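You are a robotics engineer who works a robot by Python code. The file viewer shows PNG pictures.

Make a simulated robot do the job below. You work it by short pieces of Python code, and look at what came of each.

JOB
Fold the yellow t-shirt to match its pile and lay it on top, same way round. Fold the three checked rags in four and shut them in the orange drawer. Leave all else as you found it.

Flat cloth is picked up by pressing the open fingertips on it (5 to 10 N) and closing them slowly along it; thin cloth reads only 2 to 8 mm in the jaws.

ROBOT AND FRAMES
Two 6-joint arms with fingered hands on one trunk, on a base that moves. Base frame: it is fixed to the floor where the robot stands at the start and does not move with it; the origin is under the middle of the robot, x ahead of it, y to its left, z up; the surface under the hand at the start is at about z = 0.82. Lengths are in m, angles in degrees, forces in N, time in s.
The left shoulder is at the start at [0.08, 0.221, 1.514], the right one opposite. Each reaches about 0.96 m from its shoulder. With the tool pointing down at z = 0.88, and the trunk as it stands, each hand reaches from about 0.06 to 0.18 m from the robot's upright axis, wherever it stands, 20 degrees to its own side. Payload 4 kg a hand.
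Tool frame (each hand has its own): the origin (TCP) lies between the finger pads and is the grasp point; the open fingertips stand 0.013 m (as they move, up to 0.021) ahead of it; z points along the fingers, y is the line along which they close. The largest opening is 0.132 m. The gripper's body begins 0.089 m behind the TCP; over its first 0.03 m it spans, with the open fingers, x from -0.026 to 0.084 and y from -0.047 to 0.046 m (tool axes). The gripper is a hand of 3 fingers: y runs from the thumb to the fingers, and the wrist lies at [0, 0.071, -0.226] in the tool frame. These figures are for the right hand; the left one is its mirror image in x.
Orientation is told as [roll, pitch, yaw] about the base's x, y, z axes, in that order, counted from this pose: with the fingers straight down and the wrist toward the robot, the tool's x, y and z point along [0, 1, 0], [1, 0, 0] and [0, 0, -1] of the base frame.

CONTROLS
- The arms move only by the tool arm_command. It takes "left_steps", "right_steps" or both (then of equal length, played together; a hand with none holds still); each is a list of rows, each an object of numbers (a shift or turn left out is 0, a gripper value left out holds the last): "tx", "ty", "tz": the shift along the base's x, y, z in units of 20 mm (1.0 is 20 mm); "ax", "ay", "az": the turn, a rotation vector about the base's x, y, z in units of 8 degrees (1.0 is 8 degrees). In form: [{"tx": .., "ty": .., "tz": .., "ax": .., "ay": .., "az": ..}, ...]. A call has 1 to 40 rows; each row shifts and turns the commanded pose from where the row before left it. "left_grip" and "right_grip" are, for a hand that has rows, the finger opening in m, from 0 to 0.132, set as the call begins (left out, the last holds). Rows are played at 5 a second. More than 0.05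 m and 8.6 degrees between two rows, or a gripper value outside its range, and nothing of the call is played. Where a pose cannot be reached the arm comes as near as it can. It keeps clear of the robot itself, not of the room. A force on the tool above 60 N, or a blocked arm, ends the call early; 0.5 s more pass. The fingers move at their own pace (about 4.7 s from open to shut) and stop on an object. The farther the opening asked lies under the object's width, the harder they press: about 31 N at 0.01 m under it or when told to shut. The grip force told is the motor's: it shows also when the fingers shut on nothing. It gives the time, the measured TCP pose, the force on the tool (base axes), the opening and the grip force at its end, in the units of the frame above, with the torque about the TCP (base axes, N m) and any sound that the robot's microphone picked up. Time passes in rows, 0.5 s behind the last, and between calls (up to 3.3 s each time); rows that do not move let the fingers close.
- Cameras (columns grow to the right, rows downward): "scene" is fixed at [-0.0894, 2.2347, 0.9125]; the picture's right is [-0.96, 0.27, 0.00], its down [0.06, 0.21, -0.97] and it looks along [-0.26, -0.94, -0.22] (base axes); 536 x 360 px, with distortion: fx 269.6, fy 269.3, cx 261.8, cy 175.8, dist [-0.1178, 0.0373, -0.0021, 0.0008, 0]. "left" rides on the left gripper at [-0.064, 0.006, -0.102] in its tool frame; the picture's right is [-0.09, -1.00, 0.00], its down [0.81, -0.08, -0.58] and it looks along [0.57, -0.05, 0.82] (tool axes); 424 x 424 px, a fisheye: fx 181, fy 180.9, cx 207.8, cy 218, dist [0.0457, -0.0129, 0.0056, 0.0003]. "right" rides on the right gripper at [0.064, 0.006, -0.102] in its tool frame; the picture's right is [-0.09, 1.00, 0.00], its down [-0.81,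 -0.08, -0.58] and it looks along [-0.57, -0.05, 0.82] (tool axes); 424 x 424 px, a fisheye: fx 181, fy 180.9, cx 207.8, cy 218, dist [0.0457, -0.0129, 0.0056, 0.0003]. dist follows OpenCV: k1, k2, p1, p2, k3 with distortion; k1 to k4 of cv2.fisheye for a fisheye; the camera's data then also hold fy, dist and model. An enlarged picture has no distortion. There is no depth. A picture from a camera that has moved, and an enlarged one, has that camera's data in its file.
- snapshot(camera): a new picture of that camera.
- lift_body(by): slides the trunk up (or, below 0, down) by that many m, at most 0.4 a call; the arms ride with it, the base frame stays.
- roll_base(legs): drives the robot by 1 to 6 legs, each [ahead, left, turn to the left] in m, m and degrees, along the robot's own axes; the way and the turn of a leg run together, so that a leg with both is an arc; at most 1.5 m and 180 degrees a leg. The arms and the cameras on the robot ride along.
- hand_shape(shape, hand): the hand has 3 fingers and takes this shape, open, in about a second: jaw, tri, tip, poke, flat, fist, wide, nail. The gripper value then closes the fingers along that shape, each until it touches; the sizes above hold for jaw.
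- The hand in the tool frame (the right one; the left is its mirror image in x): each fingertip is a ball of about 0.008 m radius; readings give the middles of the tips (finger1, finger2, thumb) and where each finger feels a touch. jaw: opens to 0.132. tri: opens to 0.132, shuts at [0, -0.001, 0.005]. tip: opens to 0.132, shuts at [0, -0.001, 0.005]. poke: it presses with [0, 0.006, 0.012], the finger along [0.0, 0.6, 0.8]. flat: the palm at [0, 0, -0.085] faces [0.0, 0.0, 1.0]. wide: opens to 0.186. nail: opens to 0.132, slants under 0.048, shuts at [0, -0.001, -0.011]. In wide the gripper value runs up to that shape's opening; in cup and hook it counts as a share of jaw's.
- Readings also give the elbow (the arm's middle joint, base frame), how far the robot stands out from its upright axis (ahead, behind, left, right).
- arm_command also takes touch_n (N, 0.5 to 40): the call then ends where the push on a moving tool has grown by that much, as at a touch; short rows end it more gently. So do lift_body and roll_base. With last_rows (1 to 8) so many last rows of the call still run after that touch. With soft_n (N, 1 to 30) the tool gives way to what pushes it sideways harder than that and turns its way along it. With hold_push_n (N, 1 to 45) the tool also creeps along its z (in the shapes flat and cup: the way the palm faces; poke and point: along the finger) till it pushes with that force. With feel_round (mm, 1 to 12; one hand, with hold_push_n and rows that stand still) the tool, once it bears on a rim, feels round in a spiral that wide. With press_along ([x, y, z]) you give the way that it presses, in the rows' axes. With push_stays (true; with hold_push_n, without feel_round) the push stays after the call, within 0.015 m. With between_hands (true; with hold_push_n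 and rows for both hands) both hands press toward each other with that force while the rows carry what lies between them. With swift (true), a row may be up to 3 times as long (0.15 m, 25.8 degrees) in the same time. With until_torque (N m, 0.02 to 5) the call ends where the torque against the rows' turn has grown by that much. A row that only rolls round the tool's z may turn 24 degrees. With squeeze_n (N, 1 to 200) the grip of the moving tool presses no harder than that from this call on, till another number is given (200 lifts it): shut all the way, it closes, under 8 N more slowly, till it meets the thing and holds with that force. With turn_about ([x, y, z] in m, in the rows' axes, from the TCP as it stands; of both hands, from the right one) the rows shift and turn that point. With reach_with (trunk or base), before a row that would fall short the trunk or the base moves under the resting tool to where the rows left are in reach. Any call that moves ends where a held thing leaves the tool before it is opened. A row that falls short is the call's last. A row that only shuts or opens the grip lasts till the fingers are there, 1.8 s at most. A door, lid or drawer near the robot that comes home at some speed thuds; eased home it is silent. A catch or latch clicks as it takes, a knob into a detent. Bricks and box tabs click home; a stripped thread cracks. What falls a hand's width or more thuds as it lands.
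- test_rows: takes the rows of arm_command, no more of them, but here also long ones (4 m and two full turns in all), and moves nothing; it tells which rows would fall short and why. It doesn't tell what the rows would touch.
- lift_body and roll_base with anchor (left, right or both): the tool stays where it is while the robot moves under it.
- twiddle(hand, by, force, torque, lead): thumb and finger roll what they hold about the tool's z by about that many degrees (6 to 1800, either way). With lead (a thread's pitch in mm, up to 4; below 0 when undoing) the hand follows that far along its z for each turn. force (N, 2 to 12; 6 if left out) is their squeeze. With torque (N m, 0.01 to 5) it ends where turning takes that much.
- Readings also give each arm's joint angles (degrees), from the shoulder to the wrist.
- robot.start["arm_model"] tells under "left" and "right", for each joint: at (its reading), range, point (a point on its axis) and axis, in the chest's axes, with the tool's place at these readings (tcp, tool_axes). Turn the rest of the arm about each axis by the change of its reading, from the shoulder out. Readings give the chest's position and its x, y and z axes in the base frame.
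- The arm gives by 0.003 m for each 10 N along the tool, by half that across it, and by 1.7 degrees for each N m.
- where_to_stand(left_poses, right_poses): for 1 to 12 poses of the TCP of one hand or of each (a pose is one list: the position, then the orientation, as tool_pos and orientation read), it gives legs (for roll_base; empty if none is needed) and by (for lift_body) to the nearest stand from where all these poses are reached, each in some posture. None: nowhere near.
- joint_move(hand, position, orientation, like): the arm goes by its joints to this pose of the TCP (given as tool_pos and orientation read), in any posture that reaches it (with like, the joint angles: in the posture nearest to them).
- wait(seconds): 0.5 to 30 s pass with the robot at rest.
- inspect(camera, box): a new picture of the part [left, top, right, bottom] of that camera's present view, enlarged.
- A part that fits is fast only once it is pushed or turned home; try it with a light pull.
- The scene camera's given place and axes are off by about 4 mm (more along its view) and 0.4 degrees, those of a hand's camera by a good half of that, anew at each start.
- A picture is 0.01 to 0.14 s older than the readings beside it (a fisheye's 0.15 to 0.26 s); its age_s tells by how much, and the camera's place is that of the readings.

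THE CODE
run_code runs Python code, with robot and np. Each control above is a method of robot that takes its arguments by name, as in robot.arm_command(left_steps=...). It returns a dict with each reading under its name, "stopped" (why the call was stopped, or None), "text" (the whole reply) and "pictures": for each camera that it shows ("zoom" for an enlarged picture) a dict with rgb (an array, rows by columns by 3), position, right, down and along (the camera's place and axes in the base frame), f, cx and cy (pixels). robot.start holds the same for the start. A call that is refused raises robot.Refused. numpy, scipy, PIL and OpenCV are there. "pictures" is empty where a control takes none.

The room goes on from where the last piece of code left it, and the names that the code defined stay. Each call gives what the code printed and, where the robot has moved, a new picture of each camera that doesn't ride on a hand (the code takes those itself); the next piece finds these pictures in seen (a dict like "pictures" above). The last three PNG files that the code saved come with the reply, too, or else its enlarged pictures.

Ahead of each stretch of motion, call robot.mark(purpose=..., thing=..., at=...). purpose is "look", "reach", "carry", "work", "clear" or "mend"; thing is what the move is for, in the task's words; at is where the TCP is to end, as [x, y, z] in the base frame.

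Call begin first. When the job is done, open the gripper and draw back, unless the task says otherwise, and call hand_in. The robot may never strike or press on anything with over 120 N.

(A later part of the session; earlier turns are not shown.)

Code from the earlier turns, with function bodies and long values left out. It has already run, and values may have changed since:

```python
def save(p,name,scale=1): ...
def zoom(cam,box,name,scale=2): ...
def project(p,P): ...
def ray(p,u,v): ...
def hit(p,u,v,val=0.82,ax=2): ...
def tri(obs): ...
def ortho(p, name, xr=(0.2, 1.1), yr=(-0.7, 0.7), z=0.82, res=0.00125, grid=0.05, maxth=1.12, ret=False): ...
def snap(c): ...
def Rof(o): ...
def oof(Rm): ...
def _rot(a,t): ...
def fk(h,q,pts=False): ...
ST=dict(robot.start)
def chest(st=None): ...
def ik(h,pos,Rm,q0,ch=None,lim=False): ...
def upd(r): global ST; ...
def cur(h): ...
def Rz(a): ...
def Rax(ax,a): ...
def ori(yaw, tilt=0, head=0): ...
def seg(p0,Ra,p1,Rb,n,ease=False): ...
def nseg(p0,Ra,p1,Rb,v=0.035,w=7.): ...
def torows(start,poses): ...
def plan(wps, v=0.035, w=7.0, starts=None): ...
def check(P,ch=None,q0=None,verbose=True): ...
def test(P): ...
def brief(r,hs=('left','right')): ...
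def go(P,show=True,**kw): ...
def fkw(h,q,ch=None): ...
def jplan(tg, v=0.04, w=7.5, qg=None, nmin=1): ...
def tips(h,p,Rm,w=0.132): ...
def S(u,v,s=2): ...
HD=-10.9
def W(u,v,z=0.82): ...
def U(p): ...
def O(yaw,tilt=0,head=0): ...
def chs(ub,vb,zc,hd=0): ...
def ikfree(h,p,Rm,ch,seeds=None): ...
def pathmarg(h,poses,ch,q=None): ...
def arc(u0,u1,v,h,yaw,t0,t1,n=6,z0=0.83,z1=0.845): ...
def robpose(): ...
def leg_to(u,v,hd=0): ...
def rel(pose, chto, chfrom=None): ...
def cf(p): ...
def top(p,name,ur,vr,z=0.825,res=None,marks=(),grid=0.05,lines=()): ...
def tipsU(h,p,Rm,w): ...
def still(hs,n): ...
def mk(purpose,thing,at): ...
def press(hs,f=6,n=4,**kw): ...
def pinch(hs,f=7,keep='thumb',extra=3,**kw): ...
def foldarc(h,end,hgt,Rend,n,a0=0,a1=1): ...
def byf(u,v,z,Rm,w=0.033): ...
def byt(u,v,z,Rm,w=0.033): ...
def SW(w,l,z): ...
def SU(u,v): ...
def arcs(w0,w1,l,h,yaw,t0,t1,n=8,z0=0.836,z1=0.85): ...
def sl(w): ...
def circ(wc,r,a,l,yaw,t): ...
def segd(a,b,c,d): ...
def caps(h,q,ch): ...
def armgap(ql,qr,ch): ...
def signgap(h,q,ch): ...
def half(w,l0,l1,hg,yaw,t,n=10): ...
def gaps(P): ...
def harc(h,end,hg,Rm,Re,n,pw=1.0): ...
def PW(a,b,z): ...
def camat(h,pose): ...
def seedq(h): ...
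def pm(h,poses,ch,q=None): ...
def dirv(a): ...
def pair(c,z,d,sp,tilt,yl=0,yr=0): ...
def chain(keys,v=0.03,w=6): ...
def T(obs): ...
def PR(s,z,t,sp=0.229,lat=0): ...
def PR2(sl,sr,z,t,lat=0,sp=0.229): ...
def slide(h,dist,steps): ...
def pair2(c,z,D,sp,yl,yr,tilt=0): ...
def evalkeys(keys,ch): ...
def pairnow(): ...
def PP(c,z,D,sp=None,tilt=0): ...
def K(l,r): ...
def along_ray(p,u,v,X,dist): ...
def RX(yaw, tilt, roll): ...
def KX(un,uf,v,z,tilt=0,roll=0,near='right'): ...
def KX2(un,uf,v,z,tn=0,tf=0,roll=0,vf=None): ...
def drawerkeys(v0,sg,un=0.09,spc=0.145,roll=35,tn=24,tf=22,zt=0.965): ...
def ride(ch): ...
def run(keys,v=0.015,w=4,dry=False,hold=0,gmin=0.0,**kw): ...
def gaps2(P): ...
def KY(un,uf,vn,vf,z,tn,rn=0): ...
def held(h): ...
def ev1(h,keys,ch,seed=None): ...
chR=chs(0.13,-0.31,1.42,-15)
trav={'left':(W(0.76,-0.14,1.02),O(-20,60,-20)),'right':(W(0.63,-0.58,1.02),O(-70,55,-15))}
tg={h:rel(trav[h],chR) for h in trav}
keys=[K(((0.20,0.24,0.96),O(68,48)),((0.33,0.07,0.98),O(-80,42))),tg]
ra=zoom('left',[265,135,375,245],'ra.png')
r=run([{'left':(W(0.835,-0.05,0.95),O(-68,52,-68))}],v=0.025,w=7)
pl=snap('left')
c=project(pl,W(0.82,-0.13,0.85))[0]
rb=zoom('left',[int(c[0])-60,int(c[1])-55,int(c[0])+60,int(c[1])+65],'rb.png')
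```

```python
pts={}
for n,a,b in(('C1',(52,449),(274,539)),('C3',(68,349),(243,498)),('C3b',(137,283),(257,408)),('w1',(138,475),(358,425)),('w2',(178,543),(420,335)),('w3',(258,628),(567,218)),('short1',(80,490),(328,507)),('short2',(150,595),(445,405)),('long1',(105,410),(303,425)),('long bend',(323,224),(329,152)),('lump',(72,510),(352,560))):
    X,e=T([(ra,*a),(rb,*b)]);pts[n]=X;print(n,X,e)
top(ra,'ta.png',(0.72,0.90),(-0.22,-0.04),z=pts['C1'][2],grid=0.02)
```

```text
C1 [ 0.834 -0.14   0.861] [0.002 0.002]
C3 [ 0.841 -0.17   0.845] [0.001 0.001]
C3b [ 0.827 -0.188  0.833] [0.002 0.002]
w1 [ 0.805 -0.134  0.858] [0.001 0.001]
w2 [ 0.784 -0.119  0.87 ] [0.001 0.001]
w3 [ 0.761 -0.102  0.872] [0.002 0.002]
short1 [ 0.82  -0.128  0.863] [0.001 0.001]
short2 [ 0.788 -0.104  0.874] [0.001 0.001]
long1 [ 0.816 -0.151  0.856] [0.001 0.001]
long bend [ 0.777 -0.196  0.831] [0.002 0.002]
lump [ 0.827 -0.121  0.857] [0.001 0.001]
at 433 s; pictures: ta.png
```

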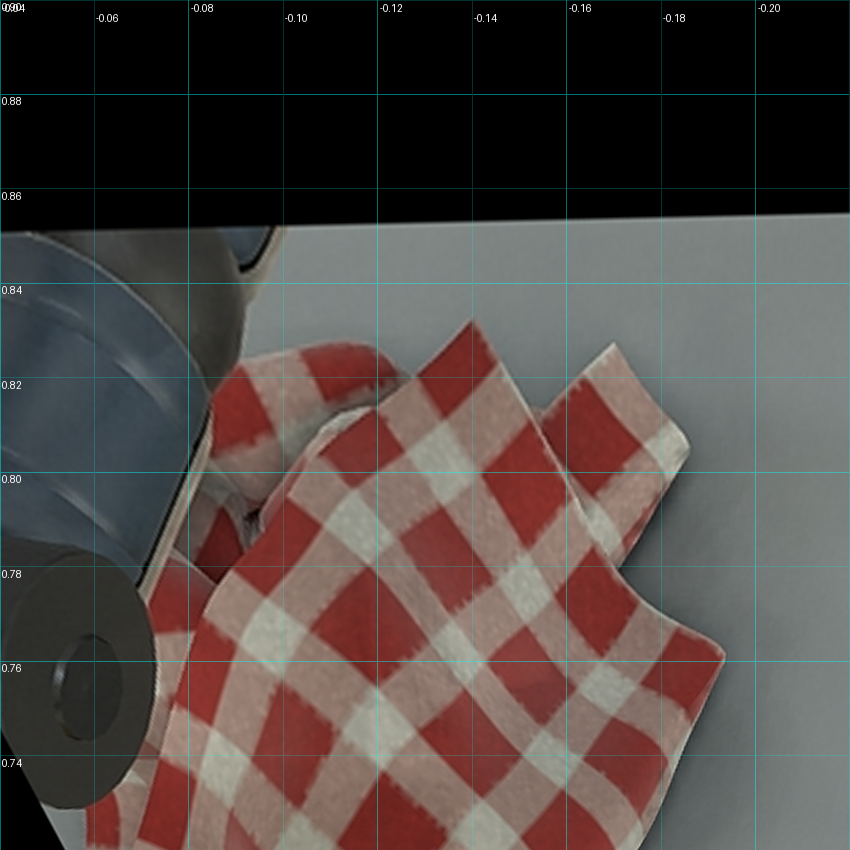

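```python
def gp(hd,tilt,th=(0.822,-0.142,0.853)):
    Rm=O(hd,tilt,hd);return (W(*th)-Rm@np.array([0,-0.006,0.003]),Rm)
c0=chest()
for hd,tl in((-115,43),(-125,43),(-135,43),(-125,50)):
    g=gp(hd,tl);pre=(g[0]-W(*dirv(hd),0)*0.035+np.array([0,0,0.012]),g[1])
    o=[]
    for dz in(0,-0.04,-0.08):
        ch=(c0[0]+np.array([0,0,dz]),c0[1])
        m,Q=ev1('left',[cur('left'),pre,g],ch,ST['left_joint angles'])
        wr=max(U(ch[1]@fk('left',q,True)[2][4]+ch[0])[0] for q in Q)
        o.append((dz,int(m),Q[-1].round(0).tolist(),round(wr,3)))
    print(hd,tl,o)
```

```text
-115 43 [(0, 13, [22.0, 40.0, 0.0, 41.0, 3.0, -83.0, -122.0], np.float64(0.879)), (-0.04, 7, [22.0, 38.0, 0.0, 52.0, 3.0, -92.0, -122.0], np.float64(0.879)), (-0.08, 2, [22.0, 38.0, 0.0, 59.0, 3.0, -99.0, -121.0], np.float64(0.879))]
-125 43 [(0, -99, [21.0, 65.0, 0.0, -8.0, 3.0, -58.0, -132.0], np.float64(0.896)), (-0.04, 7, [21.0, 42.0, 0.0, 45.0, 2.0, -89.0, -131.0], np.float64(0.899)), (-0.08, 2, [21.0, 41.0, 0.0, 54.0, 2.0, -97.0, -131.0], np.float64(0.899))]
-135 43 [(0, -99, [20.0, 57.0, 0.0, 8.0, 2.0, -67.0, -141.0], np.float64(0.901)), (-0.04, -16, [20.0, 71.0, 0.0, -14.0, 2.0, -59.0, -141.0], np.float64(0.917)), (-0.08, 2, [20.0, 44.0, 0.0, 48.0, 2.0, -95.0, -140.0], np.float64(0.917))]
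-125 50 [(0, -99, [23.0, 56.0, 0.0, 9.0, 8.0, -72.0, -135.0], np.float64(0.891)), (-0.04, -99, [23.0, 49.0, 0.0, 30.0, 7.0, -86.0, -134.0], np.float64(0.904)), (-0.08, 2, [23.0, 46.0, 0.0, 43.0, 7.0, -95.0, -132.0], np.float64(0.914))]
at 433 s; pictures: none, as the robot has not moved
```

```python
print('wall',hit(cf(pl),*S(360,335),0.8205),hit(cf(pl),*S(548,612),0.8205))
g=gp(-124,43);pre=(g[0]-W(*dirv(-124),0)*0.032+np.array([0,0,0.004]),g[1])
mk('reach','red checked rag',g[0])
r=upd(robot.lift_body(by=-0.045));brief(r)
r=run([{'left':(W(0.85,-0.085,0.895),O(-105,46,-105))},{'left':pre}],v=0.015,w=6,left_grip=0.03)
pl=snap('left');save(pl,'l.png',2)
rc=zoom('left',[160,120,290,250],'rc.png')
```

```text
wall [ 0.998 -0.261  0.821] [1.008 0.074 0.821]
t 433.7 stopped: None
  left [0.8116, -0.2075, 0.9049] [-0.1, -52.1, -78.9] F [0.3, -0.2, 1.2] w 0.0405 g 0.1 q [35.8, 28.4, 0.0, 74.3, 12.4, -102.1, -86.2]
  right [0.5083, -0.6932, 0.9753] [49.4, -28.3, -94.0] F [0.5, -0.8, 2.1] w 0.0313 g 0.1 q [-5.8, -6.7, 0.0, 127.1, 28.5, -88.3, 52.4]
left n 11 min margin 14 at 0 end q [  23.   47.    0.   37.    2.  -86. -132.] elbow end [ 0.538 -0.185  1.15 ] elbow zmin 1.07
arm gap min 0.332 at 10, sign gap min 0.517
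t 436.4 stopped: None
  left [0.8013, -0.2743, 0.8631] [0.2, -43.0, -135.0] F [0.8, -0.4, 1.0] w 0.0299 g 0.1 q [23.1, 45.6, 0.0, 40.4, 2.3, -87.7, -132.2]
at 436 s; pictures: scene, l.png, rc.png
```

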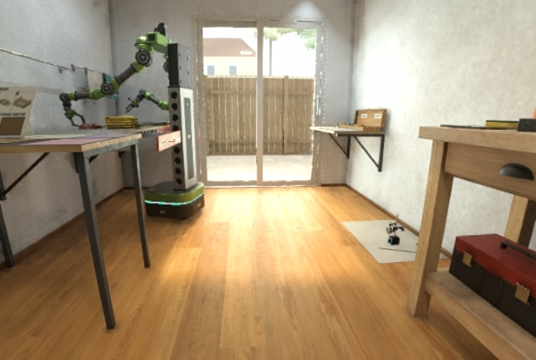

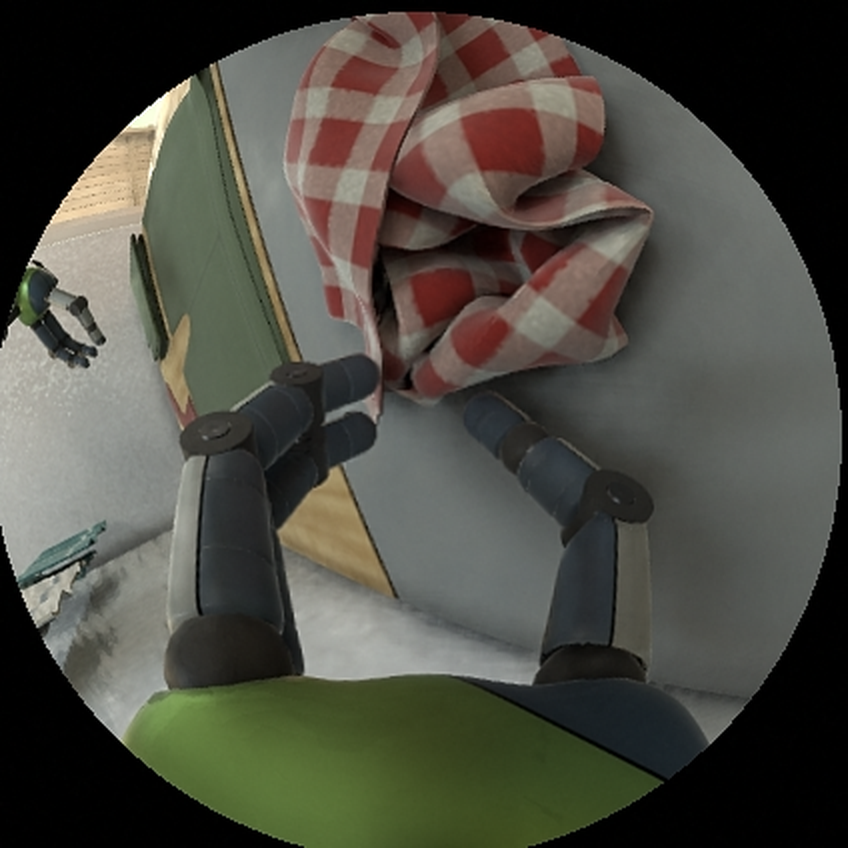

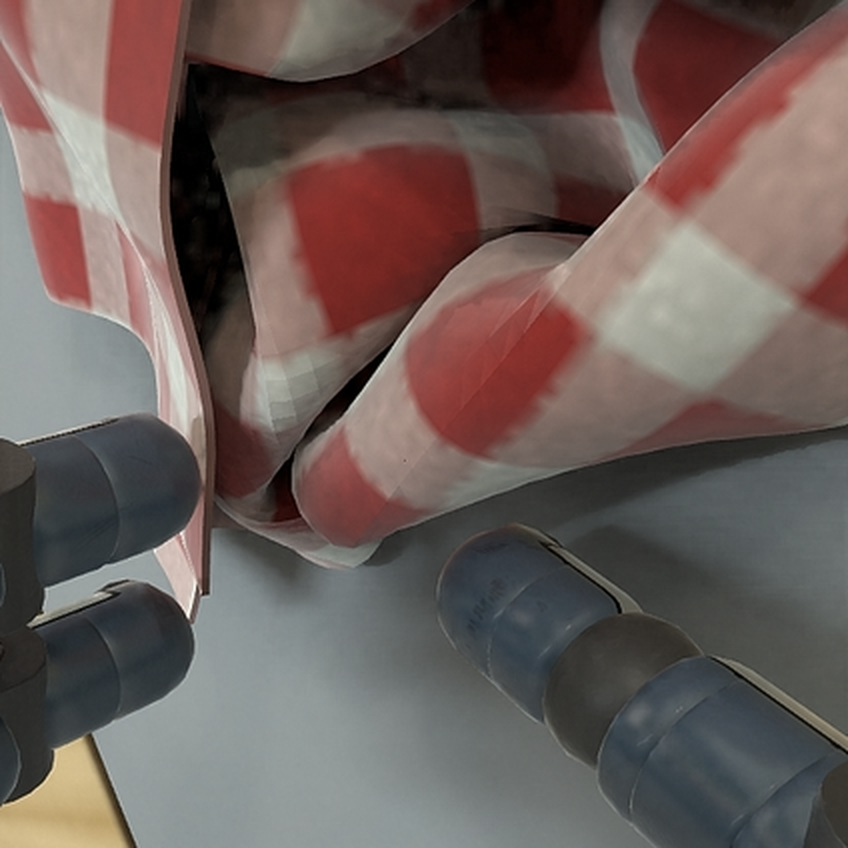

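```python
C1,e=T([(ra,52,449),(rb,274,539),(rc,207,594)]);print(C1,e)
for n,b,c in(('lump end',(352,560),(310,470)),('lump low',(345,545),(355,565)),('lump red2',(470,600),(490,380))): 
    X,e=T([(rb,*b),(rc,*c)]);pts[n]=X;print(n,X,e)
pts['C1']=C1
for n in pts: print(n,(g[1].T@(W(*pts[n])-g[0])).round(3))
print(tipsU('left',*g,0.03))
```

```text
[ 0.835 -0.14   0.86 ] [0.002 0.001 0.001]
lump end [ 0.825 -0.117  0.859] [0.002 0.002]
lump low [ 0.843 -0.149  0.824] [0.001 0.001]
lump red2 [ 0.822 -0.096  0.846] [0. 0.]
C1 [ 0.01  -0.008 -0.008]
C3 [ 0.031 -0.003  0.017]
C3b [0.03  0.006 0.041]
w1 [-0.019 -0.001  0.001]
w2 [-0.045  0.008 -0.008]
w3 [-0.074  0.008 -0.011]
short1 [-0.009 -0.007 -0.011]
short2 [-0.049 -0.    -0.021]
long1 [0.    0.004 0.009]
long bend [-0.007  0.03   0.067]
lump [-0.008 -0.018 -0.014]
lump end [-0.011 -0.018 -0.017]
lump low [ 0.021 -0.03   0.021]
lump red2 [-0.026 -0.038 -0.018]
[array([ 0.819, -0.167,  0.871]), array([ 0.799, -0.154,  0.871]), array([ 0.829, -0.132,  0.841])]
at 436 s; pictures: none, as the robot has not moved
```

```python
g2=(g[0]+g[1]@np.array([-0.004,-0.001,-0.001]),g[1])
r=run([{'left':g2}],v=0.008,w=4)
zoom('left',[160,140,290,270],'rc0.png')
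r=upd(robot.arm_command(**still(['left'],8),left_grip=0.0));brief(r,['left']);print(held('left'))
zoom('left',[150,130,280,260],'rc1.png')
```

```text
left n 4 min margin 23 at 3 end q [  21.   41.    0.   48.    2.  -91. -130.] elbow end [ 0.509 -0.193  1.116] elbow zmin 1.12
arm gap min 0.332 at 3, sign gap min 0.625
t 437.7 stopped: None
  left [0.776, -0.2924, 0.8596] [0.2, -43.0, -135.0] F [1.0, -1.0, 0.9] w 0.0299 g 0.0 q [21.3, 39.2, 0.0, 51.5, 2.4, -92.3, -130.2]
t 441.4 stopped: None
  left [0.776, -0.2923, 0.8596] [0.2, -43.0, -134.9] F [1.0, -1.1, 1.1] w 0.0 g 30.8 q [21.3, 39.2, 0.0, 51.5, 2.4, -92.3, -130.2]
  | left_mean force: [1.0, -0.95, 1.03]
  | right_mean force: [0.17, -0.8, 1.91]
[0.018 0.017]
at 441 s; pictures: scene, rc0.png, rc1.png
```

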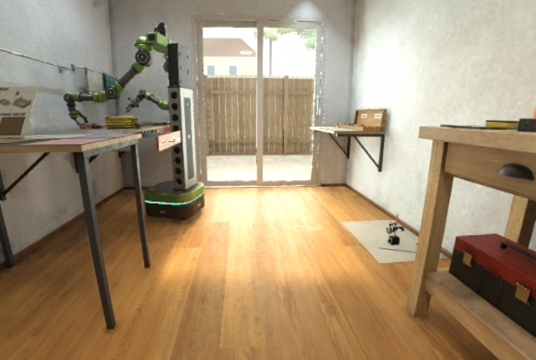

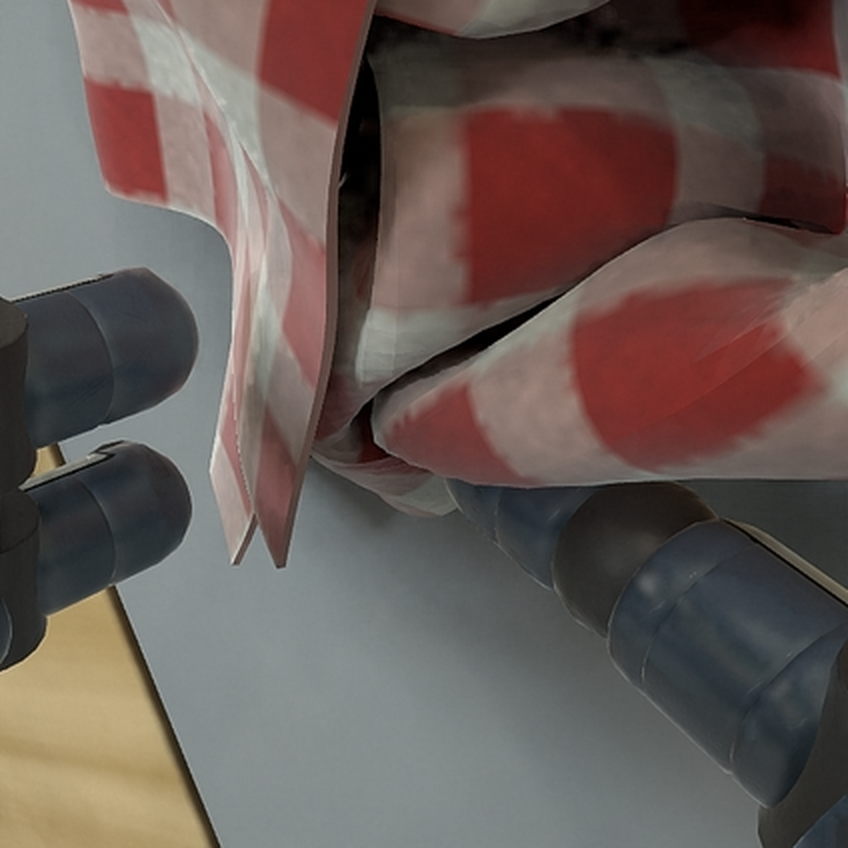

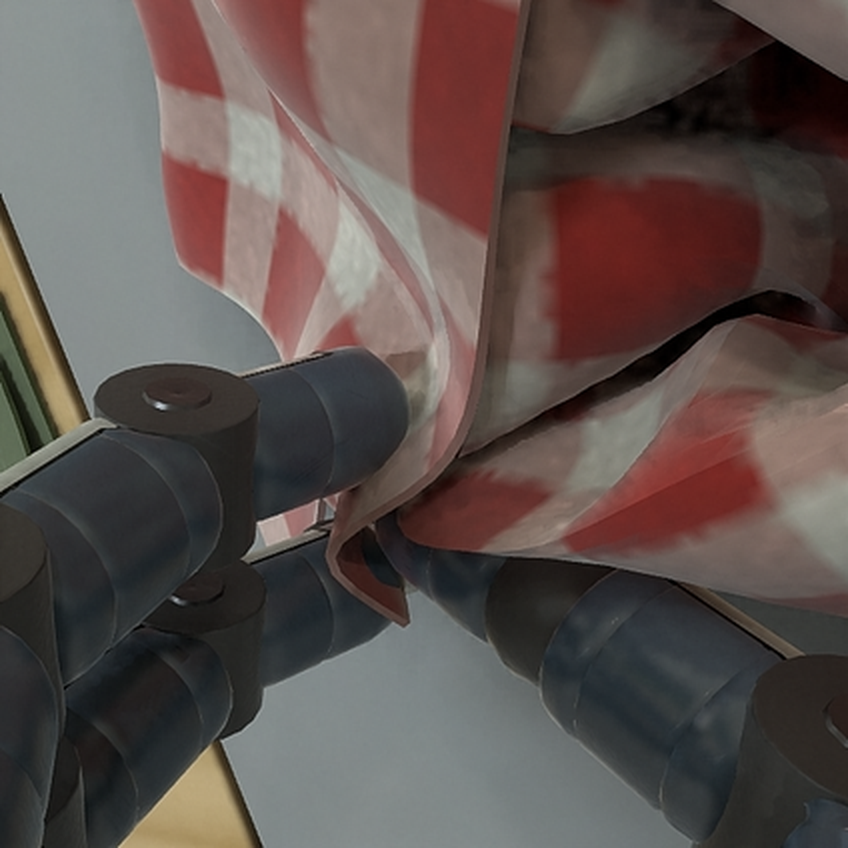

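```python
keysL=[(W(0.828,-0.15,0.885),O(-124,45,-124)),(W(0.815,-0.135,0.98),O(-108,55,-108)),(W(0.79,-0.10,1.10),O(-78,72,-78)),(W(0.78,-0.04,1.23),O(-42,92,-42)),(W(0.775,0.03,1.36),O(-5,112,-5))]
m,Q=ev1('left',[cur('left')]+keysL,chest(),ST['left_joint angles']);print(m);print(Q[::3].round(0))
ch=chest();print(np.array([[U(ch[1]@fk('left',q,True)[2][i]+ch[0]) for i in(2,4)] for q in Q[::4]]).reshape(-1,6).round(2))
```

```text
-9.606541859505356
[[  21.   40.    0.   49.    2.  -91. -130.]
 [  24.   41.    0.   57.    9. -104. -123.]
 [  29.   38.    0.   71.   18. -116. -110.]
 [  35.   34.    0.   85.   30. -122.  -92.]
 [  41.   30.    0.   97.   43. -124.  -73.]
 [  46.   26.    0.  109.   52. -119.  -56.]
 [  49.   23.    0.  120.   56. -112.  -40.]
 [  51.   20.    0.  129.   51. -102.  -29.]
 [  49.   20.    0.  136.   40.  -93.  -17.]]
[[ 0.53 -0.09  1.11  0.87 -0.06  1.07]
 [ 0.53 -0.07  1.11  0.87 -0.01  1.15]
 [ 0.5  -0.05  1.09  0.81  0.05  1.2 ]
 [ 0.46 -0.03  1.07  0.73  0.1   1.25]
 [ 0.43 -0.02  1.05  0.65  0.12  1.28]
 [ 0.4  -0.02  1.04  0.58  0.1   1.31]
 [ 0.4  -0.03  1.04  0.54  0.06  1.33]]
at 441 s; pictures: none, as the robot has not moved
```

```python
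keysL=[(W(0.828,-0.15,0.885),O(-122,48,-122)),(W(0.81,-0.135,0.98),O(-104,69,-104)),(W(0.79,-0.10,1.10),O(-76,88,-76)),(W(0.78,-0.04,1.23),O(-42,103,-42)),(W(0.775,0.03,1.36),O(-5,114,-5))]
m,Q=ev1('left',[cur('left')]+keysL,chest(),ST['left_joint angles']);print(m)
if m>3:
    mk('carry','red checked rag',keysL[-1][0])
    r=run([{'left':k} for k in keysL[:3]],v=0.02,w=6)
    zs=zoom('scene',[50,70,130,140],'zs0.png')
    pl=snap('left');save(pl,'l.png',2)
```

```text
-2.222594068229739
at 441 s; pictures: none, as the robot has not moved
```

```python
c0=chest();ch=(c0[0]+np.array([0,0,0.045]),c0[1])
k0=(W(0.828,-0.15,0.87),O(-123,46,-123))
keysL=[(W(0.81,-0.13,0.99),O(-100,68,-100)),(W(0.79,-0.10,1.10),O(-70,86,-70)),(W(0.78,-0.04,1.25),O(-38,103,-38)),(W(0.775,0.03,1.41),O(-5,114,-5))]
print(ev1('left',[cur('left'),k0],c0,ST['left_joint angles'])[0])
m,Q=ev1('left',[(k0[0]+np.array([0,0,0.045]),k0[1])]+keysL,ch,ST['left_joint angles']);print(m);print(Q[::3].round(0))
```

```text
23.814226237655888
3.3343579713021256
[[  21.   44.    0.   42.    5.  -91. -129.]
 [  27.   41.    0.   50.   15. -100. -122.]
 [  32.   38.    0.   58.   26. -107. -112.]
 [  37.   29.    0.   76.   39. -111.  -95.]
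 [  42.   22.    0.   91.   50. -111.  -78.]
 [  46.   17.    0.  104.   56. -106.  -64.]
 [  49.   14.    0.  116.   59.  -99.  -50.]
 [  50.   14.    0.  127.   54.  -92.  -35.]
 [  48.   17.    0.  136.   41.  -88.  -18.]]
at 441 s; pictures: none, as the robot has not moved
```

```python
mk('carry','red checked rag',keysL[-1][0])
r=run([{'left':k0}],v=0.01,w=4)
r=upd(robot.lift_body(by=0.045));brief(r,['left'])
r=run([{'left':k} for k in keysL[:2]],v=0.02,w=6)
zs=zoom('scene',[50,70,130,140],'zs0.png')
pl=snap('left');save(pl,'l.png',2)
print(held('left'))
```

```text
left n 2 min margin 24 at 0 end q [  21.   44.    0.   42.    5.  -91. -129.] elbow end [ 0.525 -0.195  1.135] elbow zmin 1.12
arm gap min 0.332 at 1, sign gap min 0.641
t 442.3 stopped: None
  left [0.7849, -0.3037, 0.8698] [-0.4, -45.6, -133.9] F [1.0, -0.9, 0.3] w 0.0 g 30.6 q [21.0, 43.1, 0.0, 45.2, 4.2, -92.0, -129.3]
t 443.5 stopped: None
  left [0.7855, -0.3039, 0.9148] [-0.3, -45.6, -133.9] F [1.2, -0.5, 0.4] w 0.0 g 31.2 q [21.0, 43.2, 0.0, 45.1, 4.2, -91.9, -129.3]
left n 12 min margin 3 at 8 end q [  42.   22.    0.   91.   50. -111.  -78.] elbow end [ 0.406 -0.122  1.088] elbow zmin 1.09
arm gap min 0.332 at 0, sign gap min 0.494
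t 446.5 stopped: None
  left [0.7571, -0.2475, 1.1001] [-2.0, -86.4, -78.7] F [0.8, -0.9, 1.3] w 0.0 g 30.9 q [42.2, 21.4, 0.0, 92.0, 50.2, -110.7, -77.0]
[0.018 0.017]
at 448 s; pictures: scene, zs0.png, l.png
```

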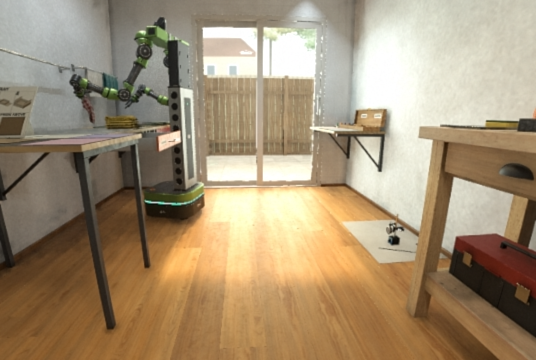

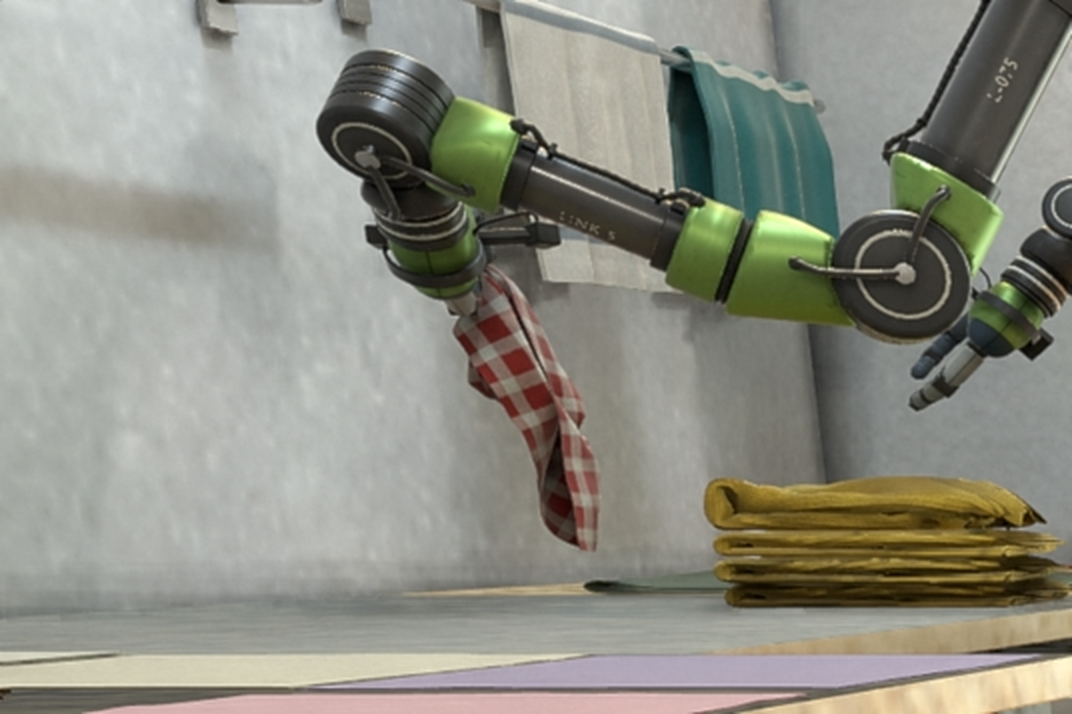

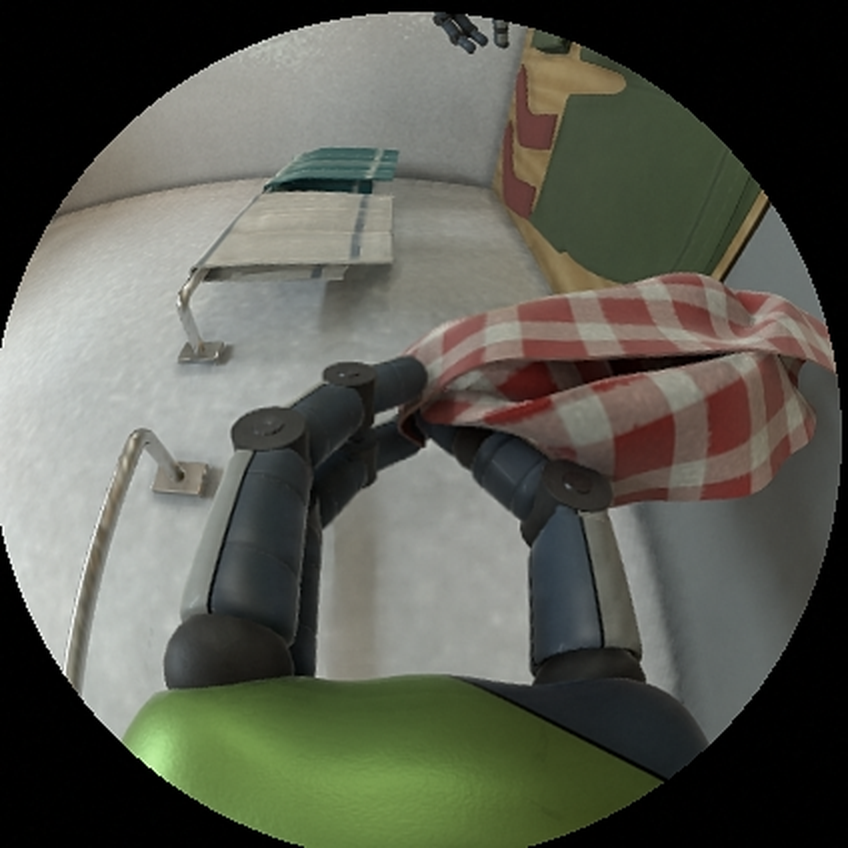

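```python
zoom('left',[180,160,290,250],'rc1.png')
zs=zoom('scene',[78,88,108,126],'zs.png')
pr=snap('right');save(pr,'r.png',2)
```

```text
at 448 s; pictures: rc1.png, zs.png, r.png
```

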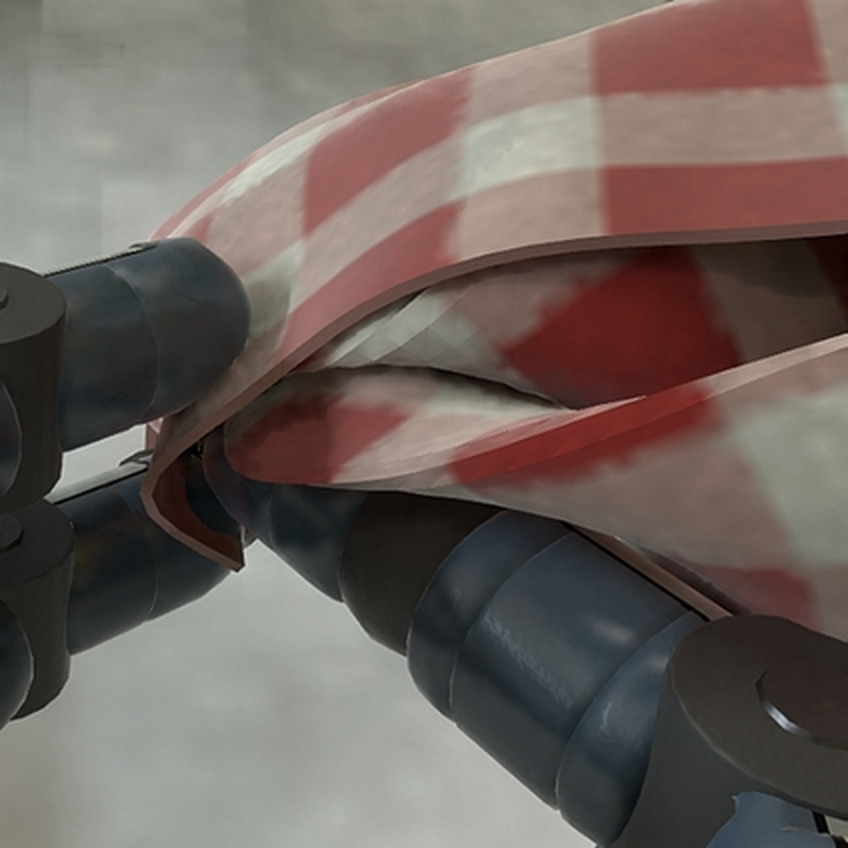

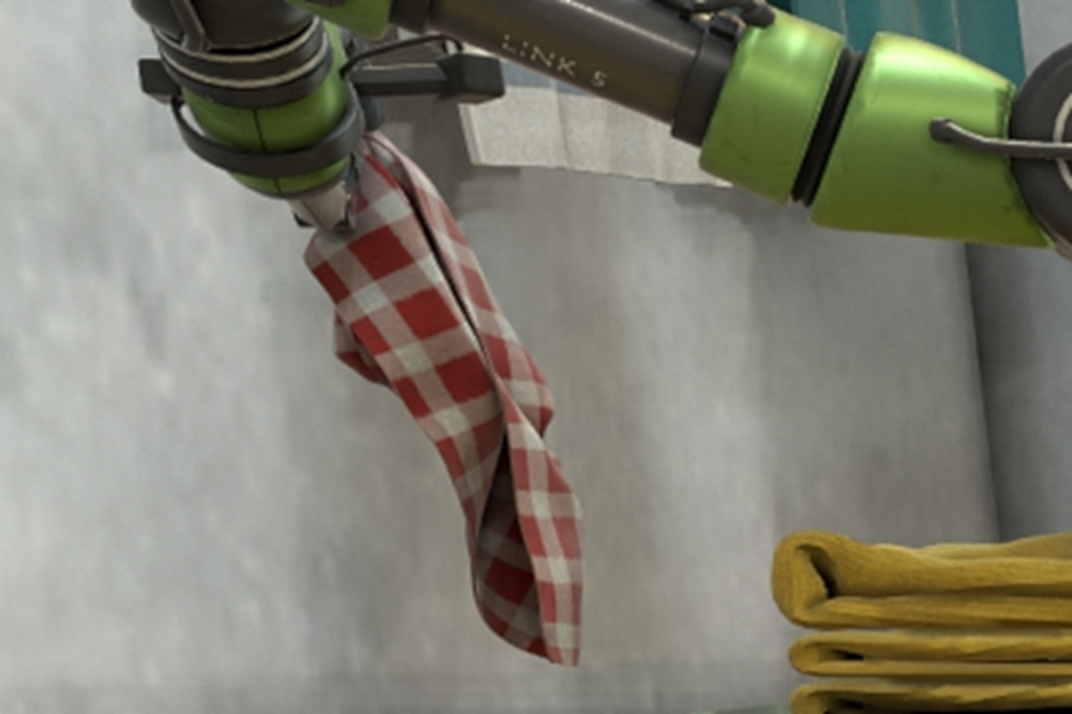

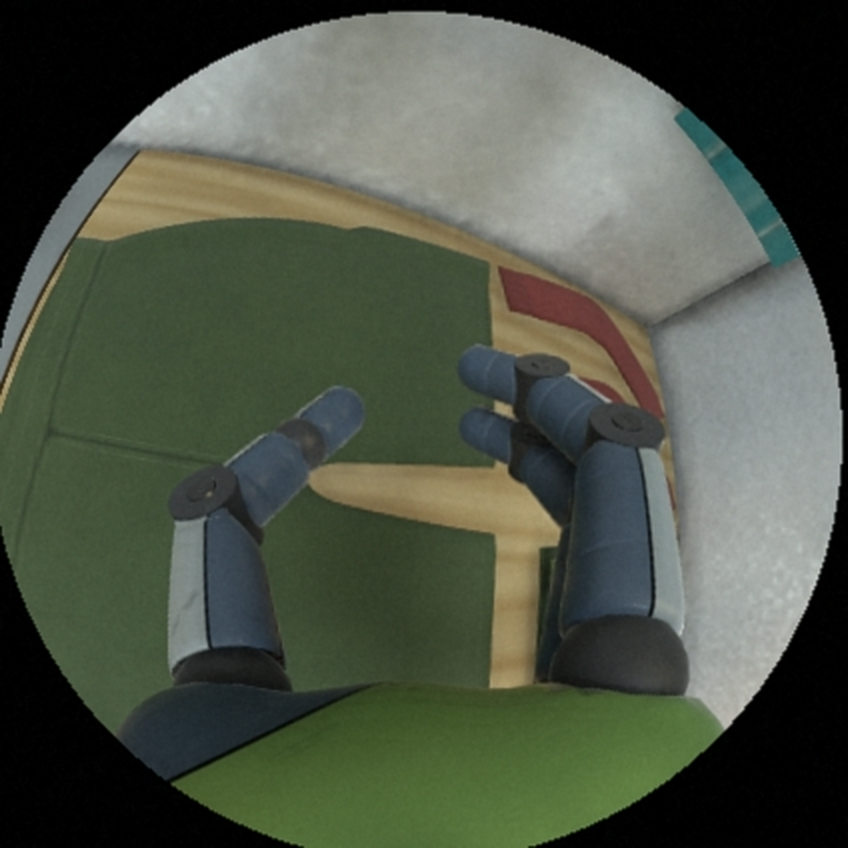

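```python
chF=chs(-0.29,0.17,1.42,0)
tgl=rel((W(0.37,0.37,1.22),O(-45,100,-45)),chF)
print(U(tgl[0]))
mk('carry','red checked rag',W(0.37,0.37,1.22))
r=run([{'left':tgl}],v=0.022,w=5)
if r:
    l1=leg_to(-0.13,-0.28,-8)
    p1=W(-0.13,-0.28)[:2];a1=HD-8;t=W(-0.29,0.17)[:2];dth=8
    d2=Rz(-(a1+dth/2))[:2,:2]@(t-p1)
    r=upd(robot.roll_base(legs=[l1,[float(d2[0]),float(d2[1]),dth]]));brief(r)
    print(r['robot x, y, heading'],U(chest()[0]),[U(cur(h)[0]) for h in('left','right')])
    pl=snap('left');pr=snap('right');save(pl,'l.png',2)
    zs=zoom('scene',[85,55,165,135],'zs.png')
```

```text
[ 0.82  -0.291  1.219]
left n 11 min margin 5 at 0 end q [ 19.  17.   0. 110.  51. -90. -46.] elbow end [ 0.38  -0.187  1.073] elbow zmin 1.07
arm gap min 0.298 at 10, sign gap min 0.511
t 451.5 stopped: None
  left [0.7496, -0.4415, 1.2188] [-178.5, -80.2, 107.6] F [0.4, 0.1, 1.6] w 0.0 g 30.9 q [19.4, 16.4, 0.0, 111.4, 51.5, -90.9, -45.4]
t 456.1 stopped: None
  left [0.4288, 0.286, 1.2187] [-178.8, -80.3, 122.9] F [0.7, -0.5, 1.7] w 0.0 g 31.3 q [19.4, 16.5, 0.0, 111.3, 51.5, -90.8, -45.5]
  right [0.2615, -0.0203, 1.0184] [49.4, -28.2, -78.9] F [0.6, -0.3, 1.3] w 0.0313 g 0.2 q [-5.8, -6.6, 0.0, 126.7, 28.5, -88.1, 52.3]
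[-0.2584, 0.218, -10.5] [-0.288  0.16   1.421] [array([0.367, 0.362, 1.219]), array([0.261, 0.03 , 1.018])]
at 457 s; pictures: scene, l.png, zs.png
```

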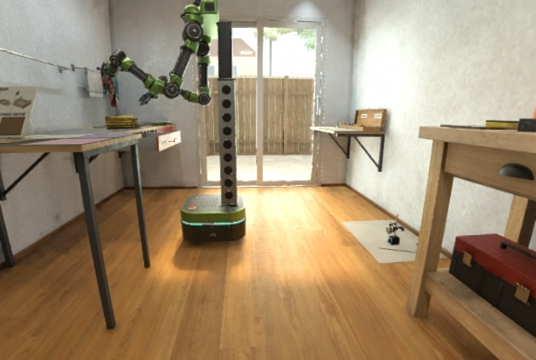

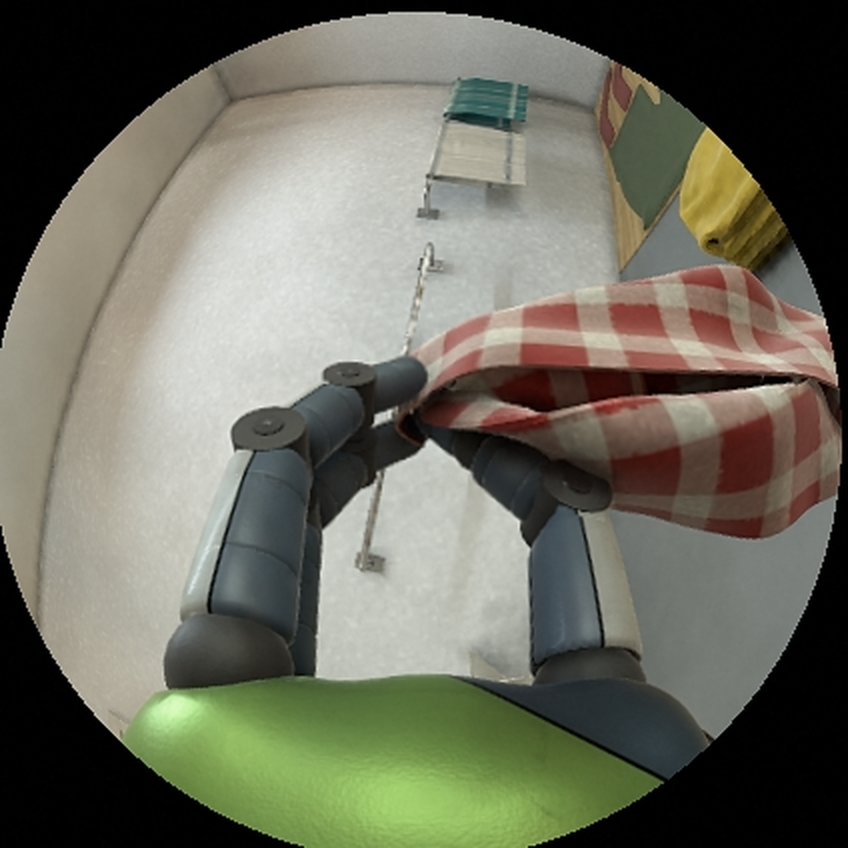

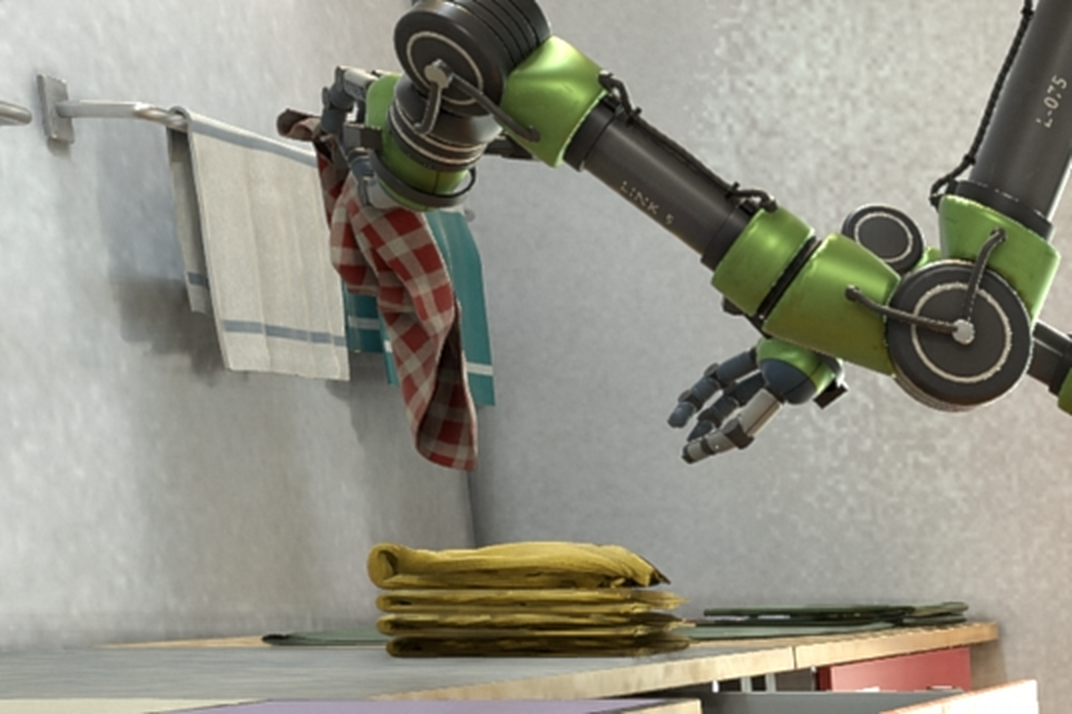

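```python
print([hit(cf(zs),*S(476,470),v,1) for v in(0.28,0.31,0.34)])
mk('reach','red checked rag',W(0.27,0.245,0.99))
r=run([{'right':(W(0.24,0.16,1.0),O(-68,75,10))},{'right':(W(0.265,0.245,0.99),O(-62,90,28))}],v=0.025,w=7,right_grip=0.032)
pr=snap('right');save(pr,'r.png',2)
zs=zoom('scene',[105,92,135,117],'zs.png')
```

```text
[array([0.334, 0.28 , 0.975]), array([0.321, 0.31 , 0.974]), array([0.308, 0.34 , 0.973])]
right n 10 min margin 21 at 0 end q [-24.  -6.   0.  93.  93. -44.  -4.] elbow end [-0.219 -0.02   1.043] elbow zmin 1.04
arm gap min 0.213 at 9, sign gap min 0.521
t 461.1 stopped: None
  right [0.3056, 0.1916, 0.9907] [89.8, -0.2, -72.9] F [1.0, -1.9, 2.1] w 0.0313 g 0.1 q [-23.6, -6.4, 0.0, 94.1, 92.1, -44.2, -3.2]
at 461 s; pictures: scene, r.png, zs.png
```

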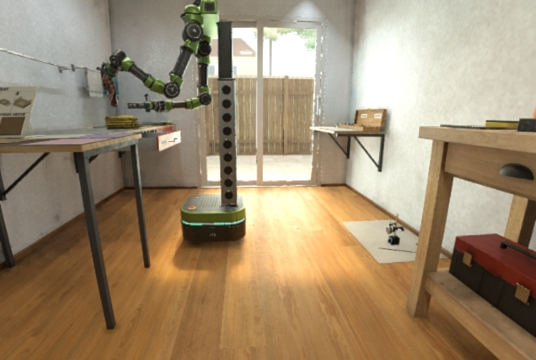

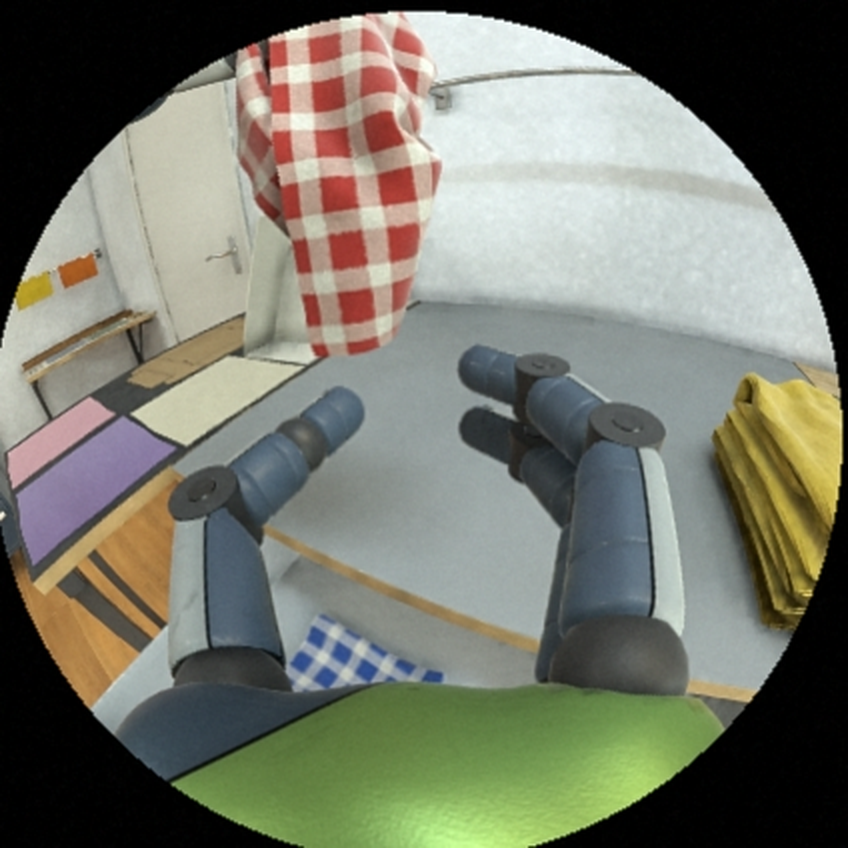

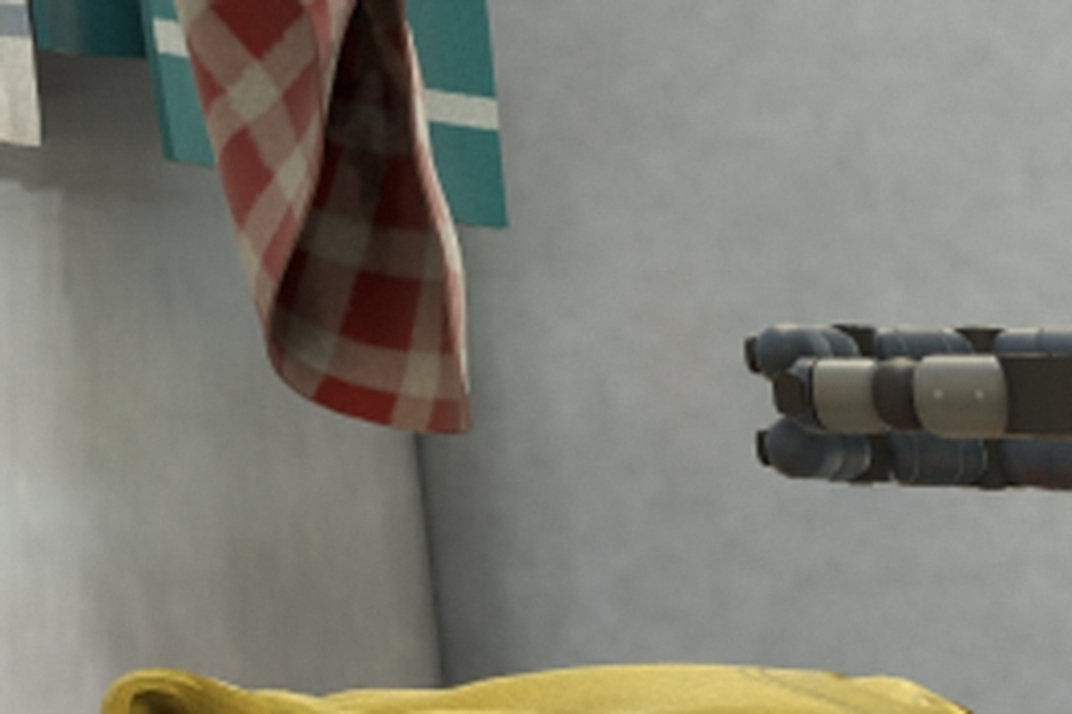

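```python
zq=zoom('right',[140,120,220,190],'zq.png')
p,Rm=cur('right');print([project(zs,t)[0]*2 for t in tips('right',p,Rm,0.0313)])
```

```text
[array([748.764, 326.029]), array([759.839, 422.696]), array([779.832, 368.368])]
at 461 s; pictures: zq.png
```

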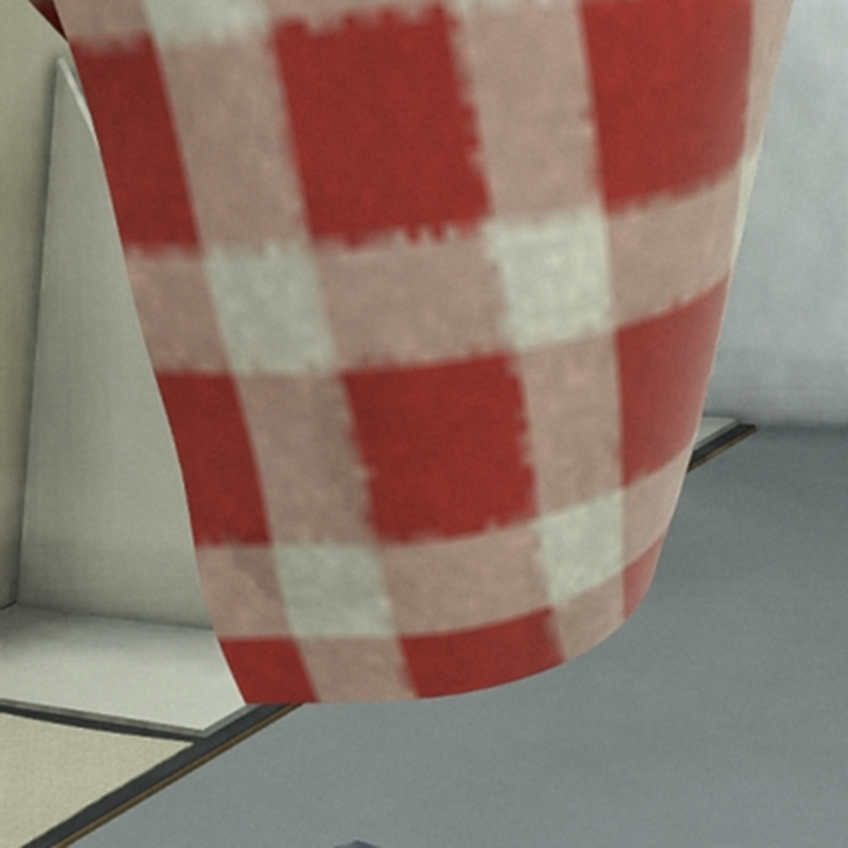

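```python
o=np.array([35,24])
Cp={}
for n,a,b in(('C2',(245,703),(470,432)),('b1',(317,703),(430,432)),('b2',(415,697),(393,428)),('b3',(560,665),(315,402)),('b4',(625,620),(280,372)),('s1',(218,637),(468,397)),('s2',(196,547),(466,350)),('s3',(157,372),(462,272))):
    X,e=T([(zq,*a),(zs,*(np.array(b)-o))]);Cp[n]=X;print(n,X,e)
```

```text
C2 [0.312 0.336 0.98 ] [0.001 0.001]
b1 [0.321 0.333 0.978] [0.001 0.001]
b2 [0.332 0.327 0.977] [0.003 0.003]
b3 [0.352 0.318 0.979] [0.007 0.007]
b4 [0.361 0.313 0.985] [0.009 0.009]
s1 [0.311 0.336 0.988] [0.001 0.001]
s2 [0.31  0.335 0.999] [0.001 0.001]
s3 [0.31  0.333 1.017] [0.001 0.001]
at 461 s; pictures: none, as the robot has not moved
```

```python
R2=O(-102,90,-12);p2=W(0.323,0.333,0.995)
mk('reach','red checked rag',p2)
r=run([{'right':(p2-R2[:,2]*0.036,R2)}],v=0.02,w=7)
zq2=zoom('right',[150,100,270,230],'zq2.png')
```

```text
right n 6 min margin 52 at 2 end q [-55.  14.   0.  71.  80.  27.  12.] elbow end [-0.131  0.068  1.065] elbow zmin 1.04
arm gap min 0.062 at 5, sign gap min 0.425
NOT RUN 0.06162470435943578 right hand would fall short: row 4, 5, 6 (row 4: the arm can't take that pose from this posture; short by 0.013 m and 5.0 degrees; another posture of the arm reaches the last pose; with reach_with the robot looks for a place from which the rows are in reach)
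right fingertips at the last pose, as now bent (base frame): [[0.342, 0.256, 1.007], [0.342, 0.256, 0.983], [0.36, 0.302, 0.995]]
at 461 s; pictures: scene, zq2.png
```

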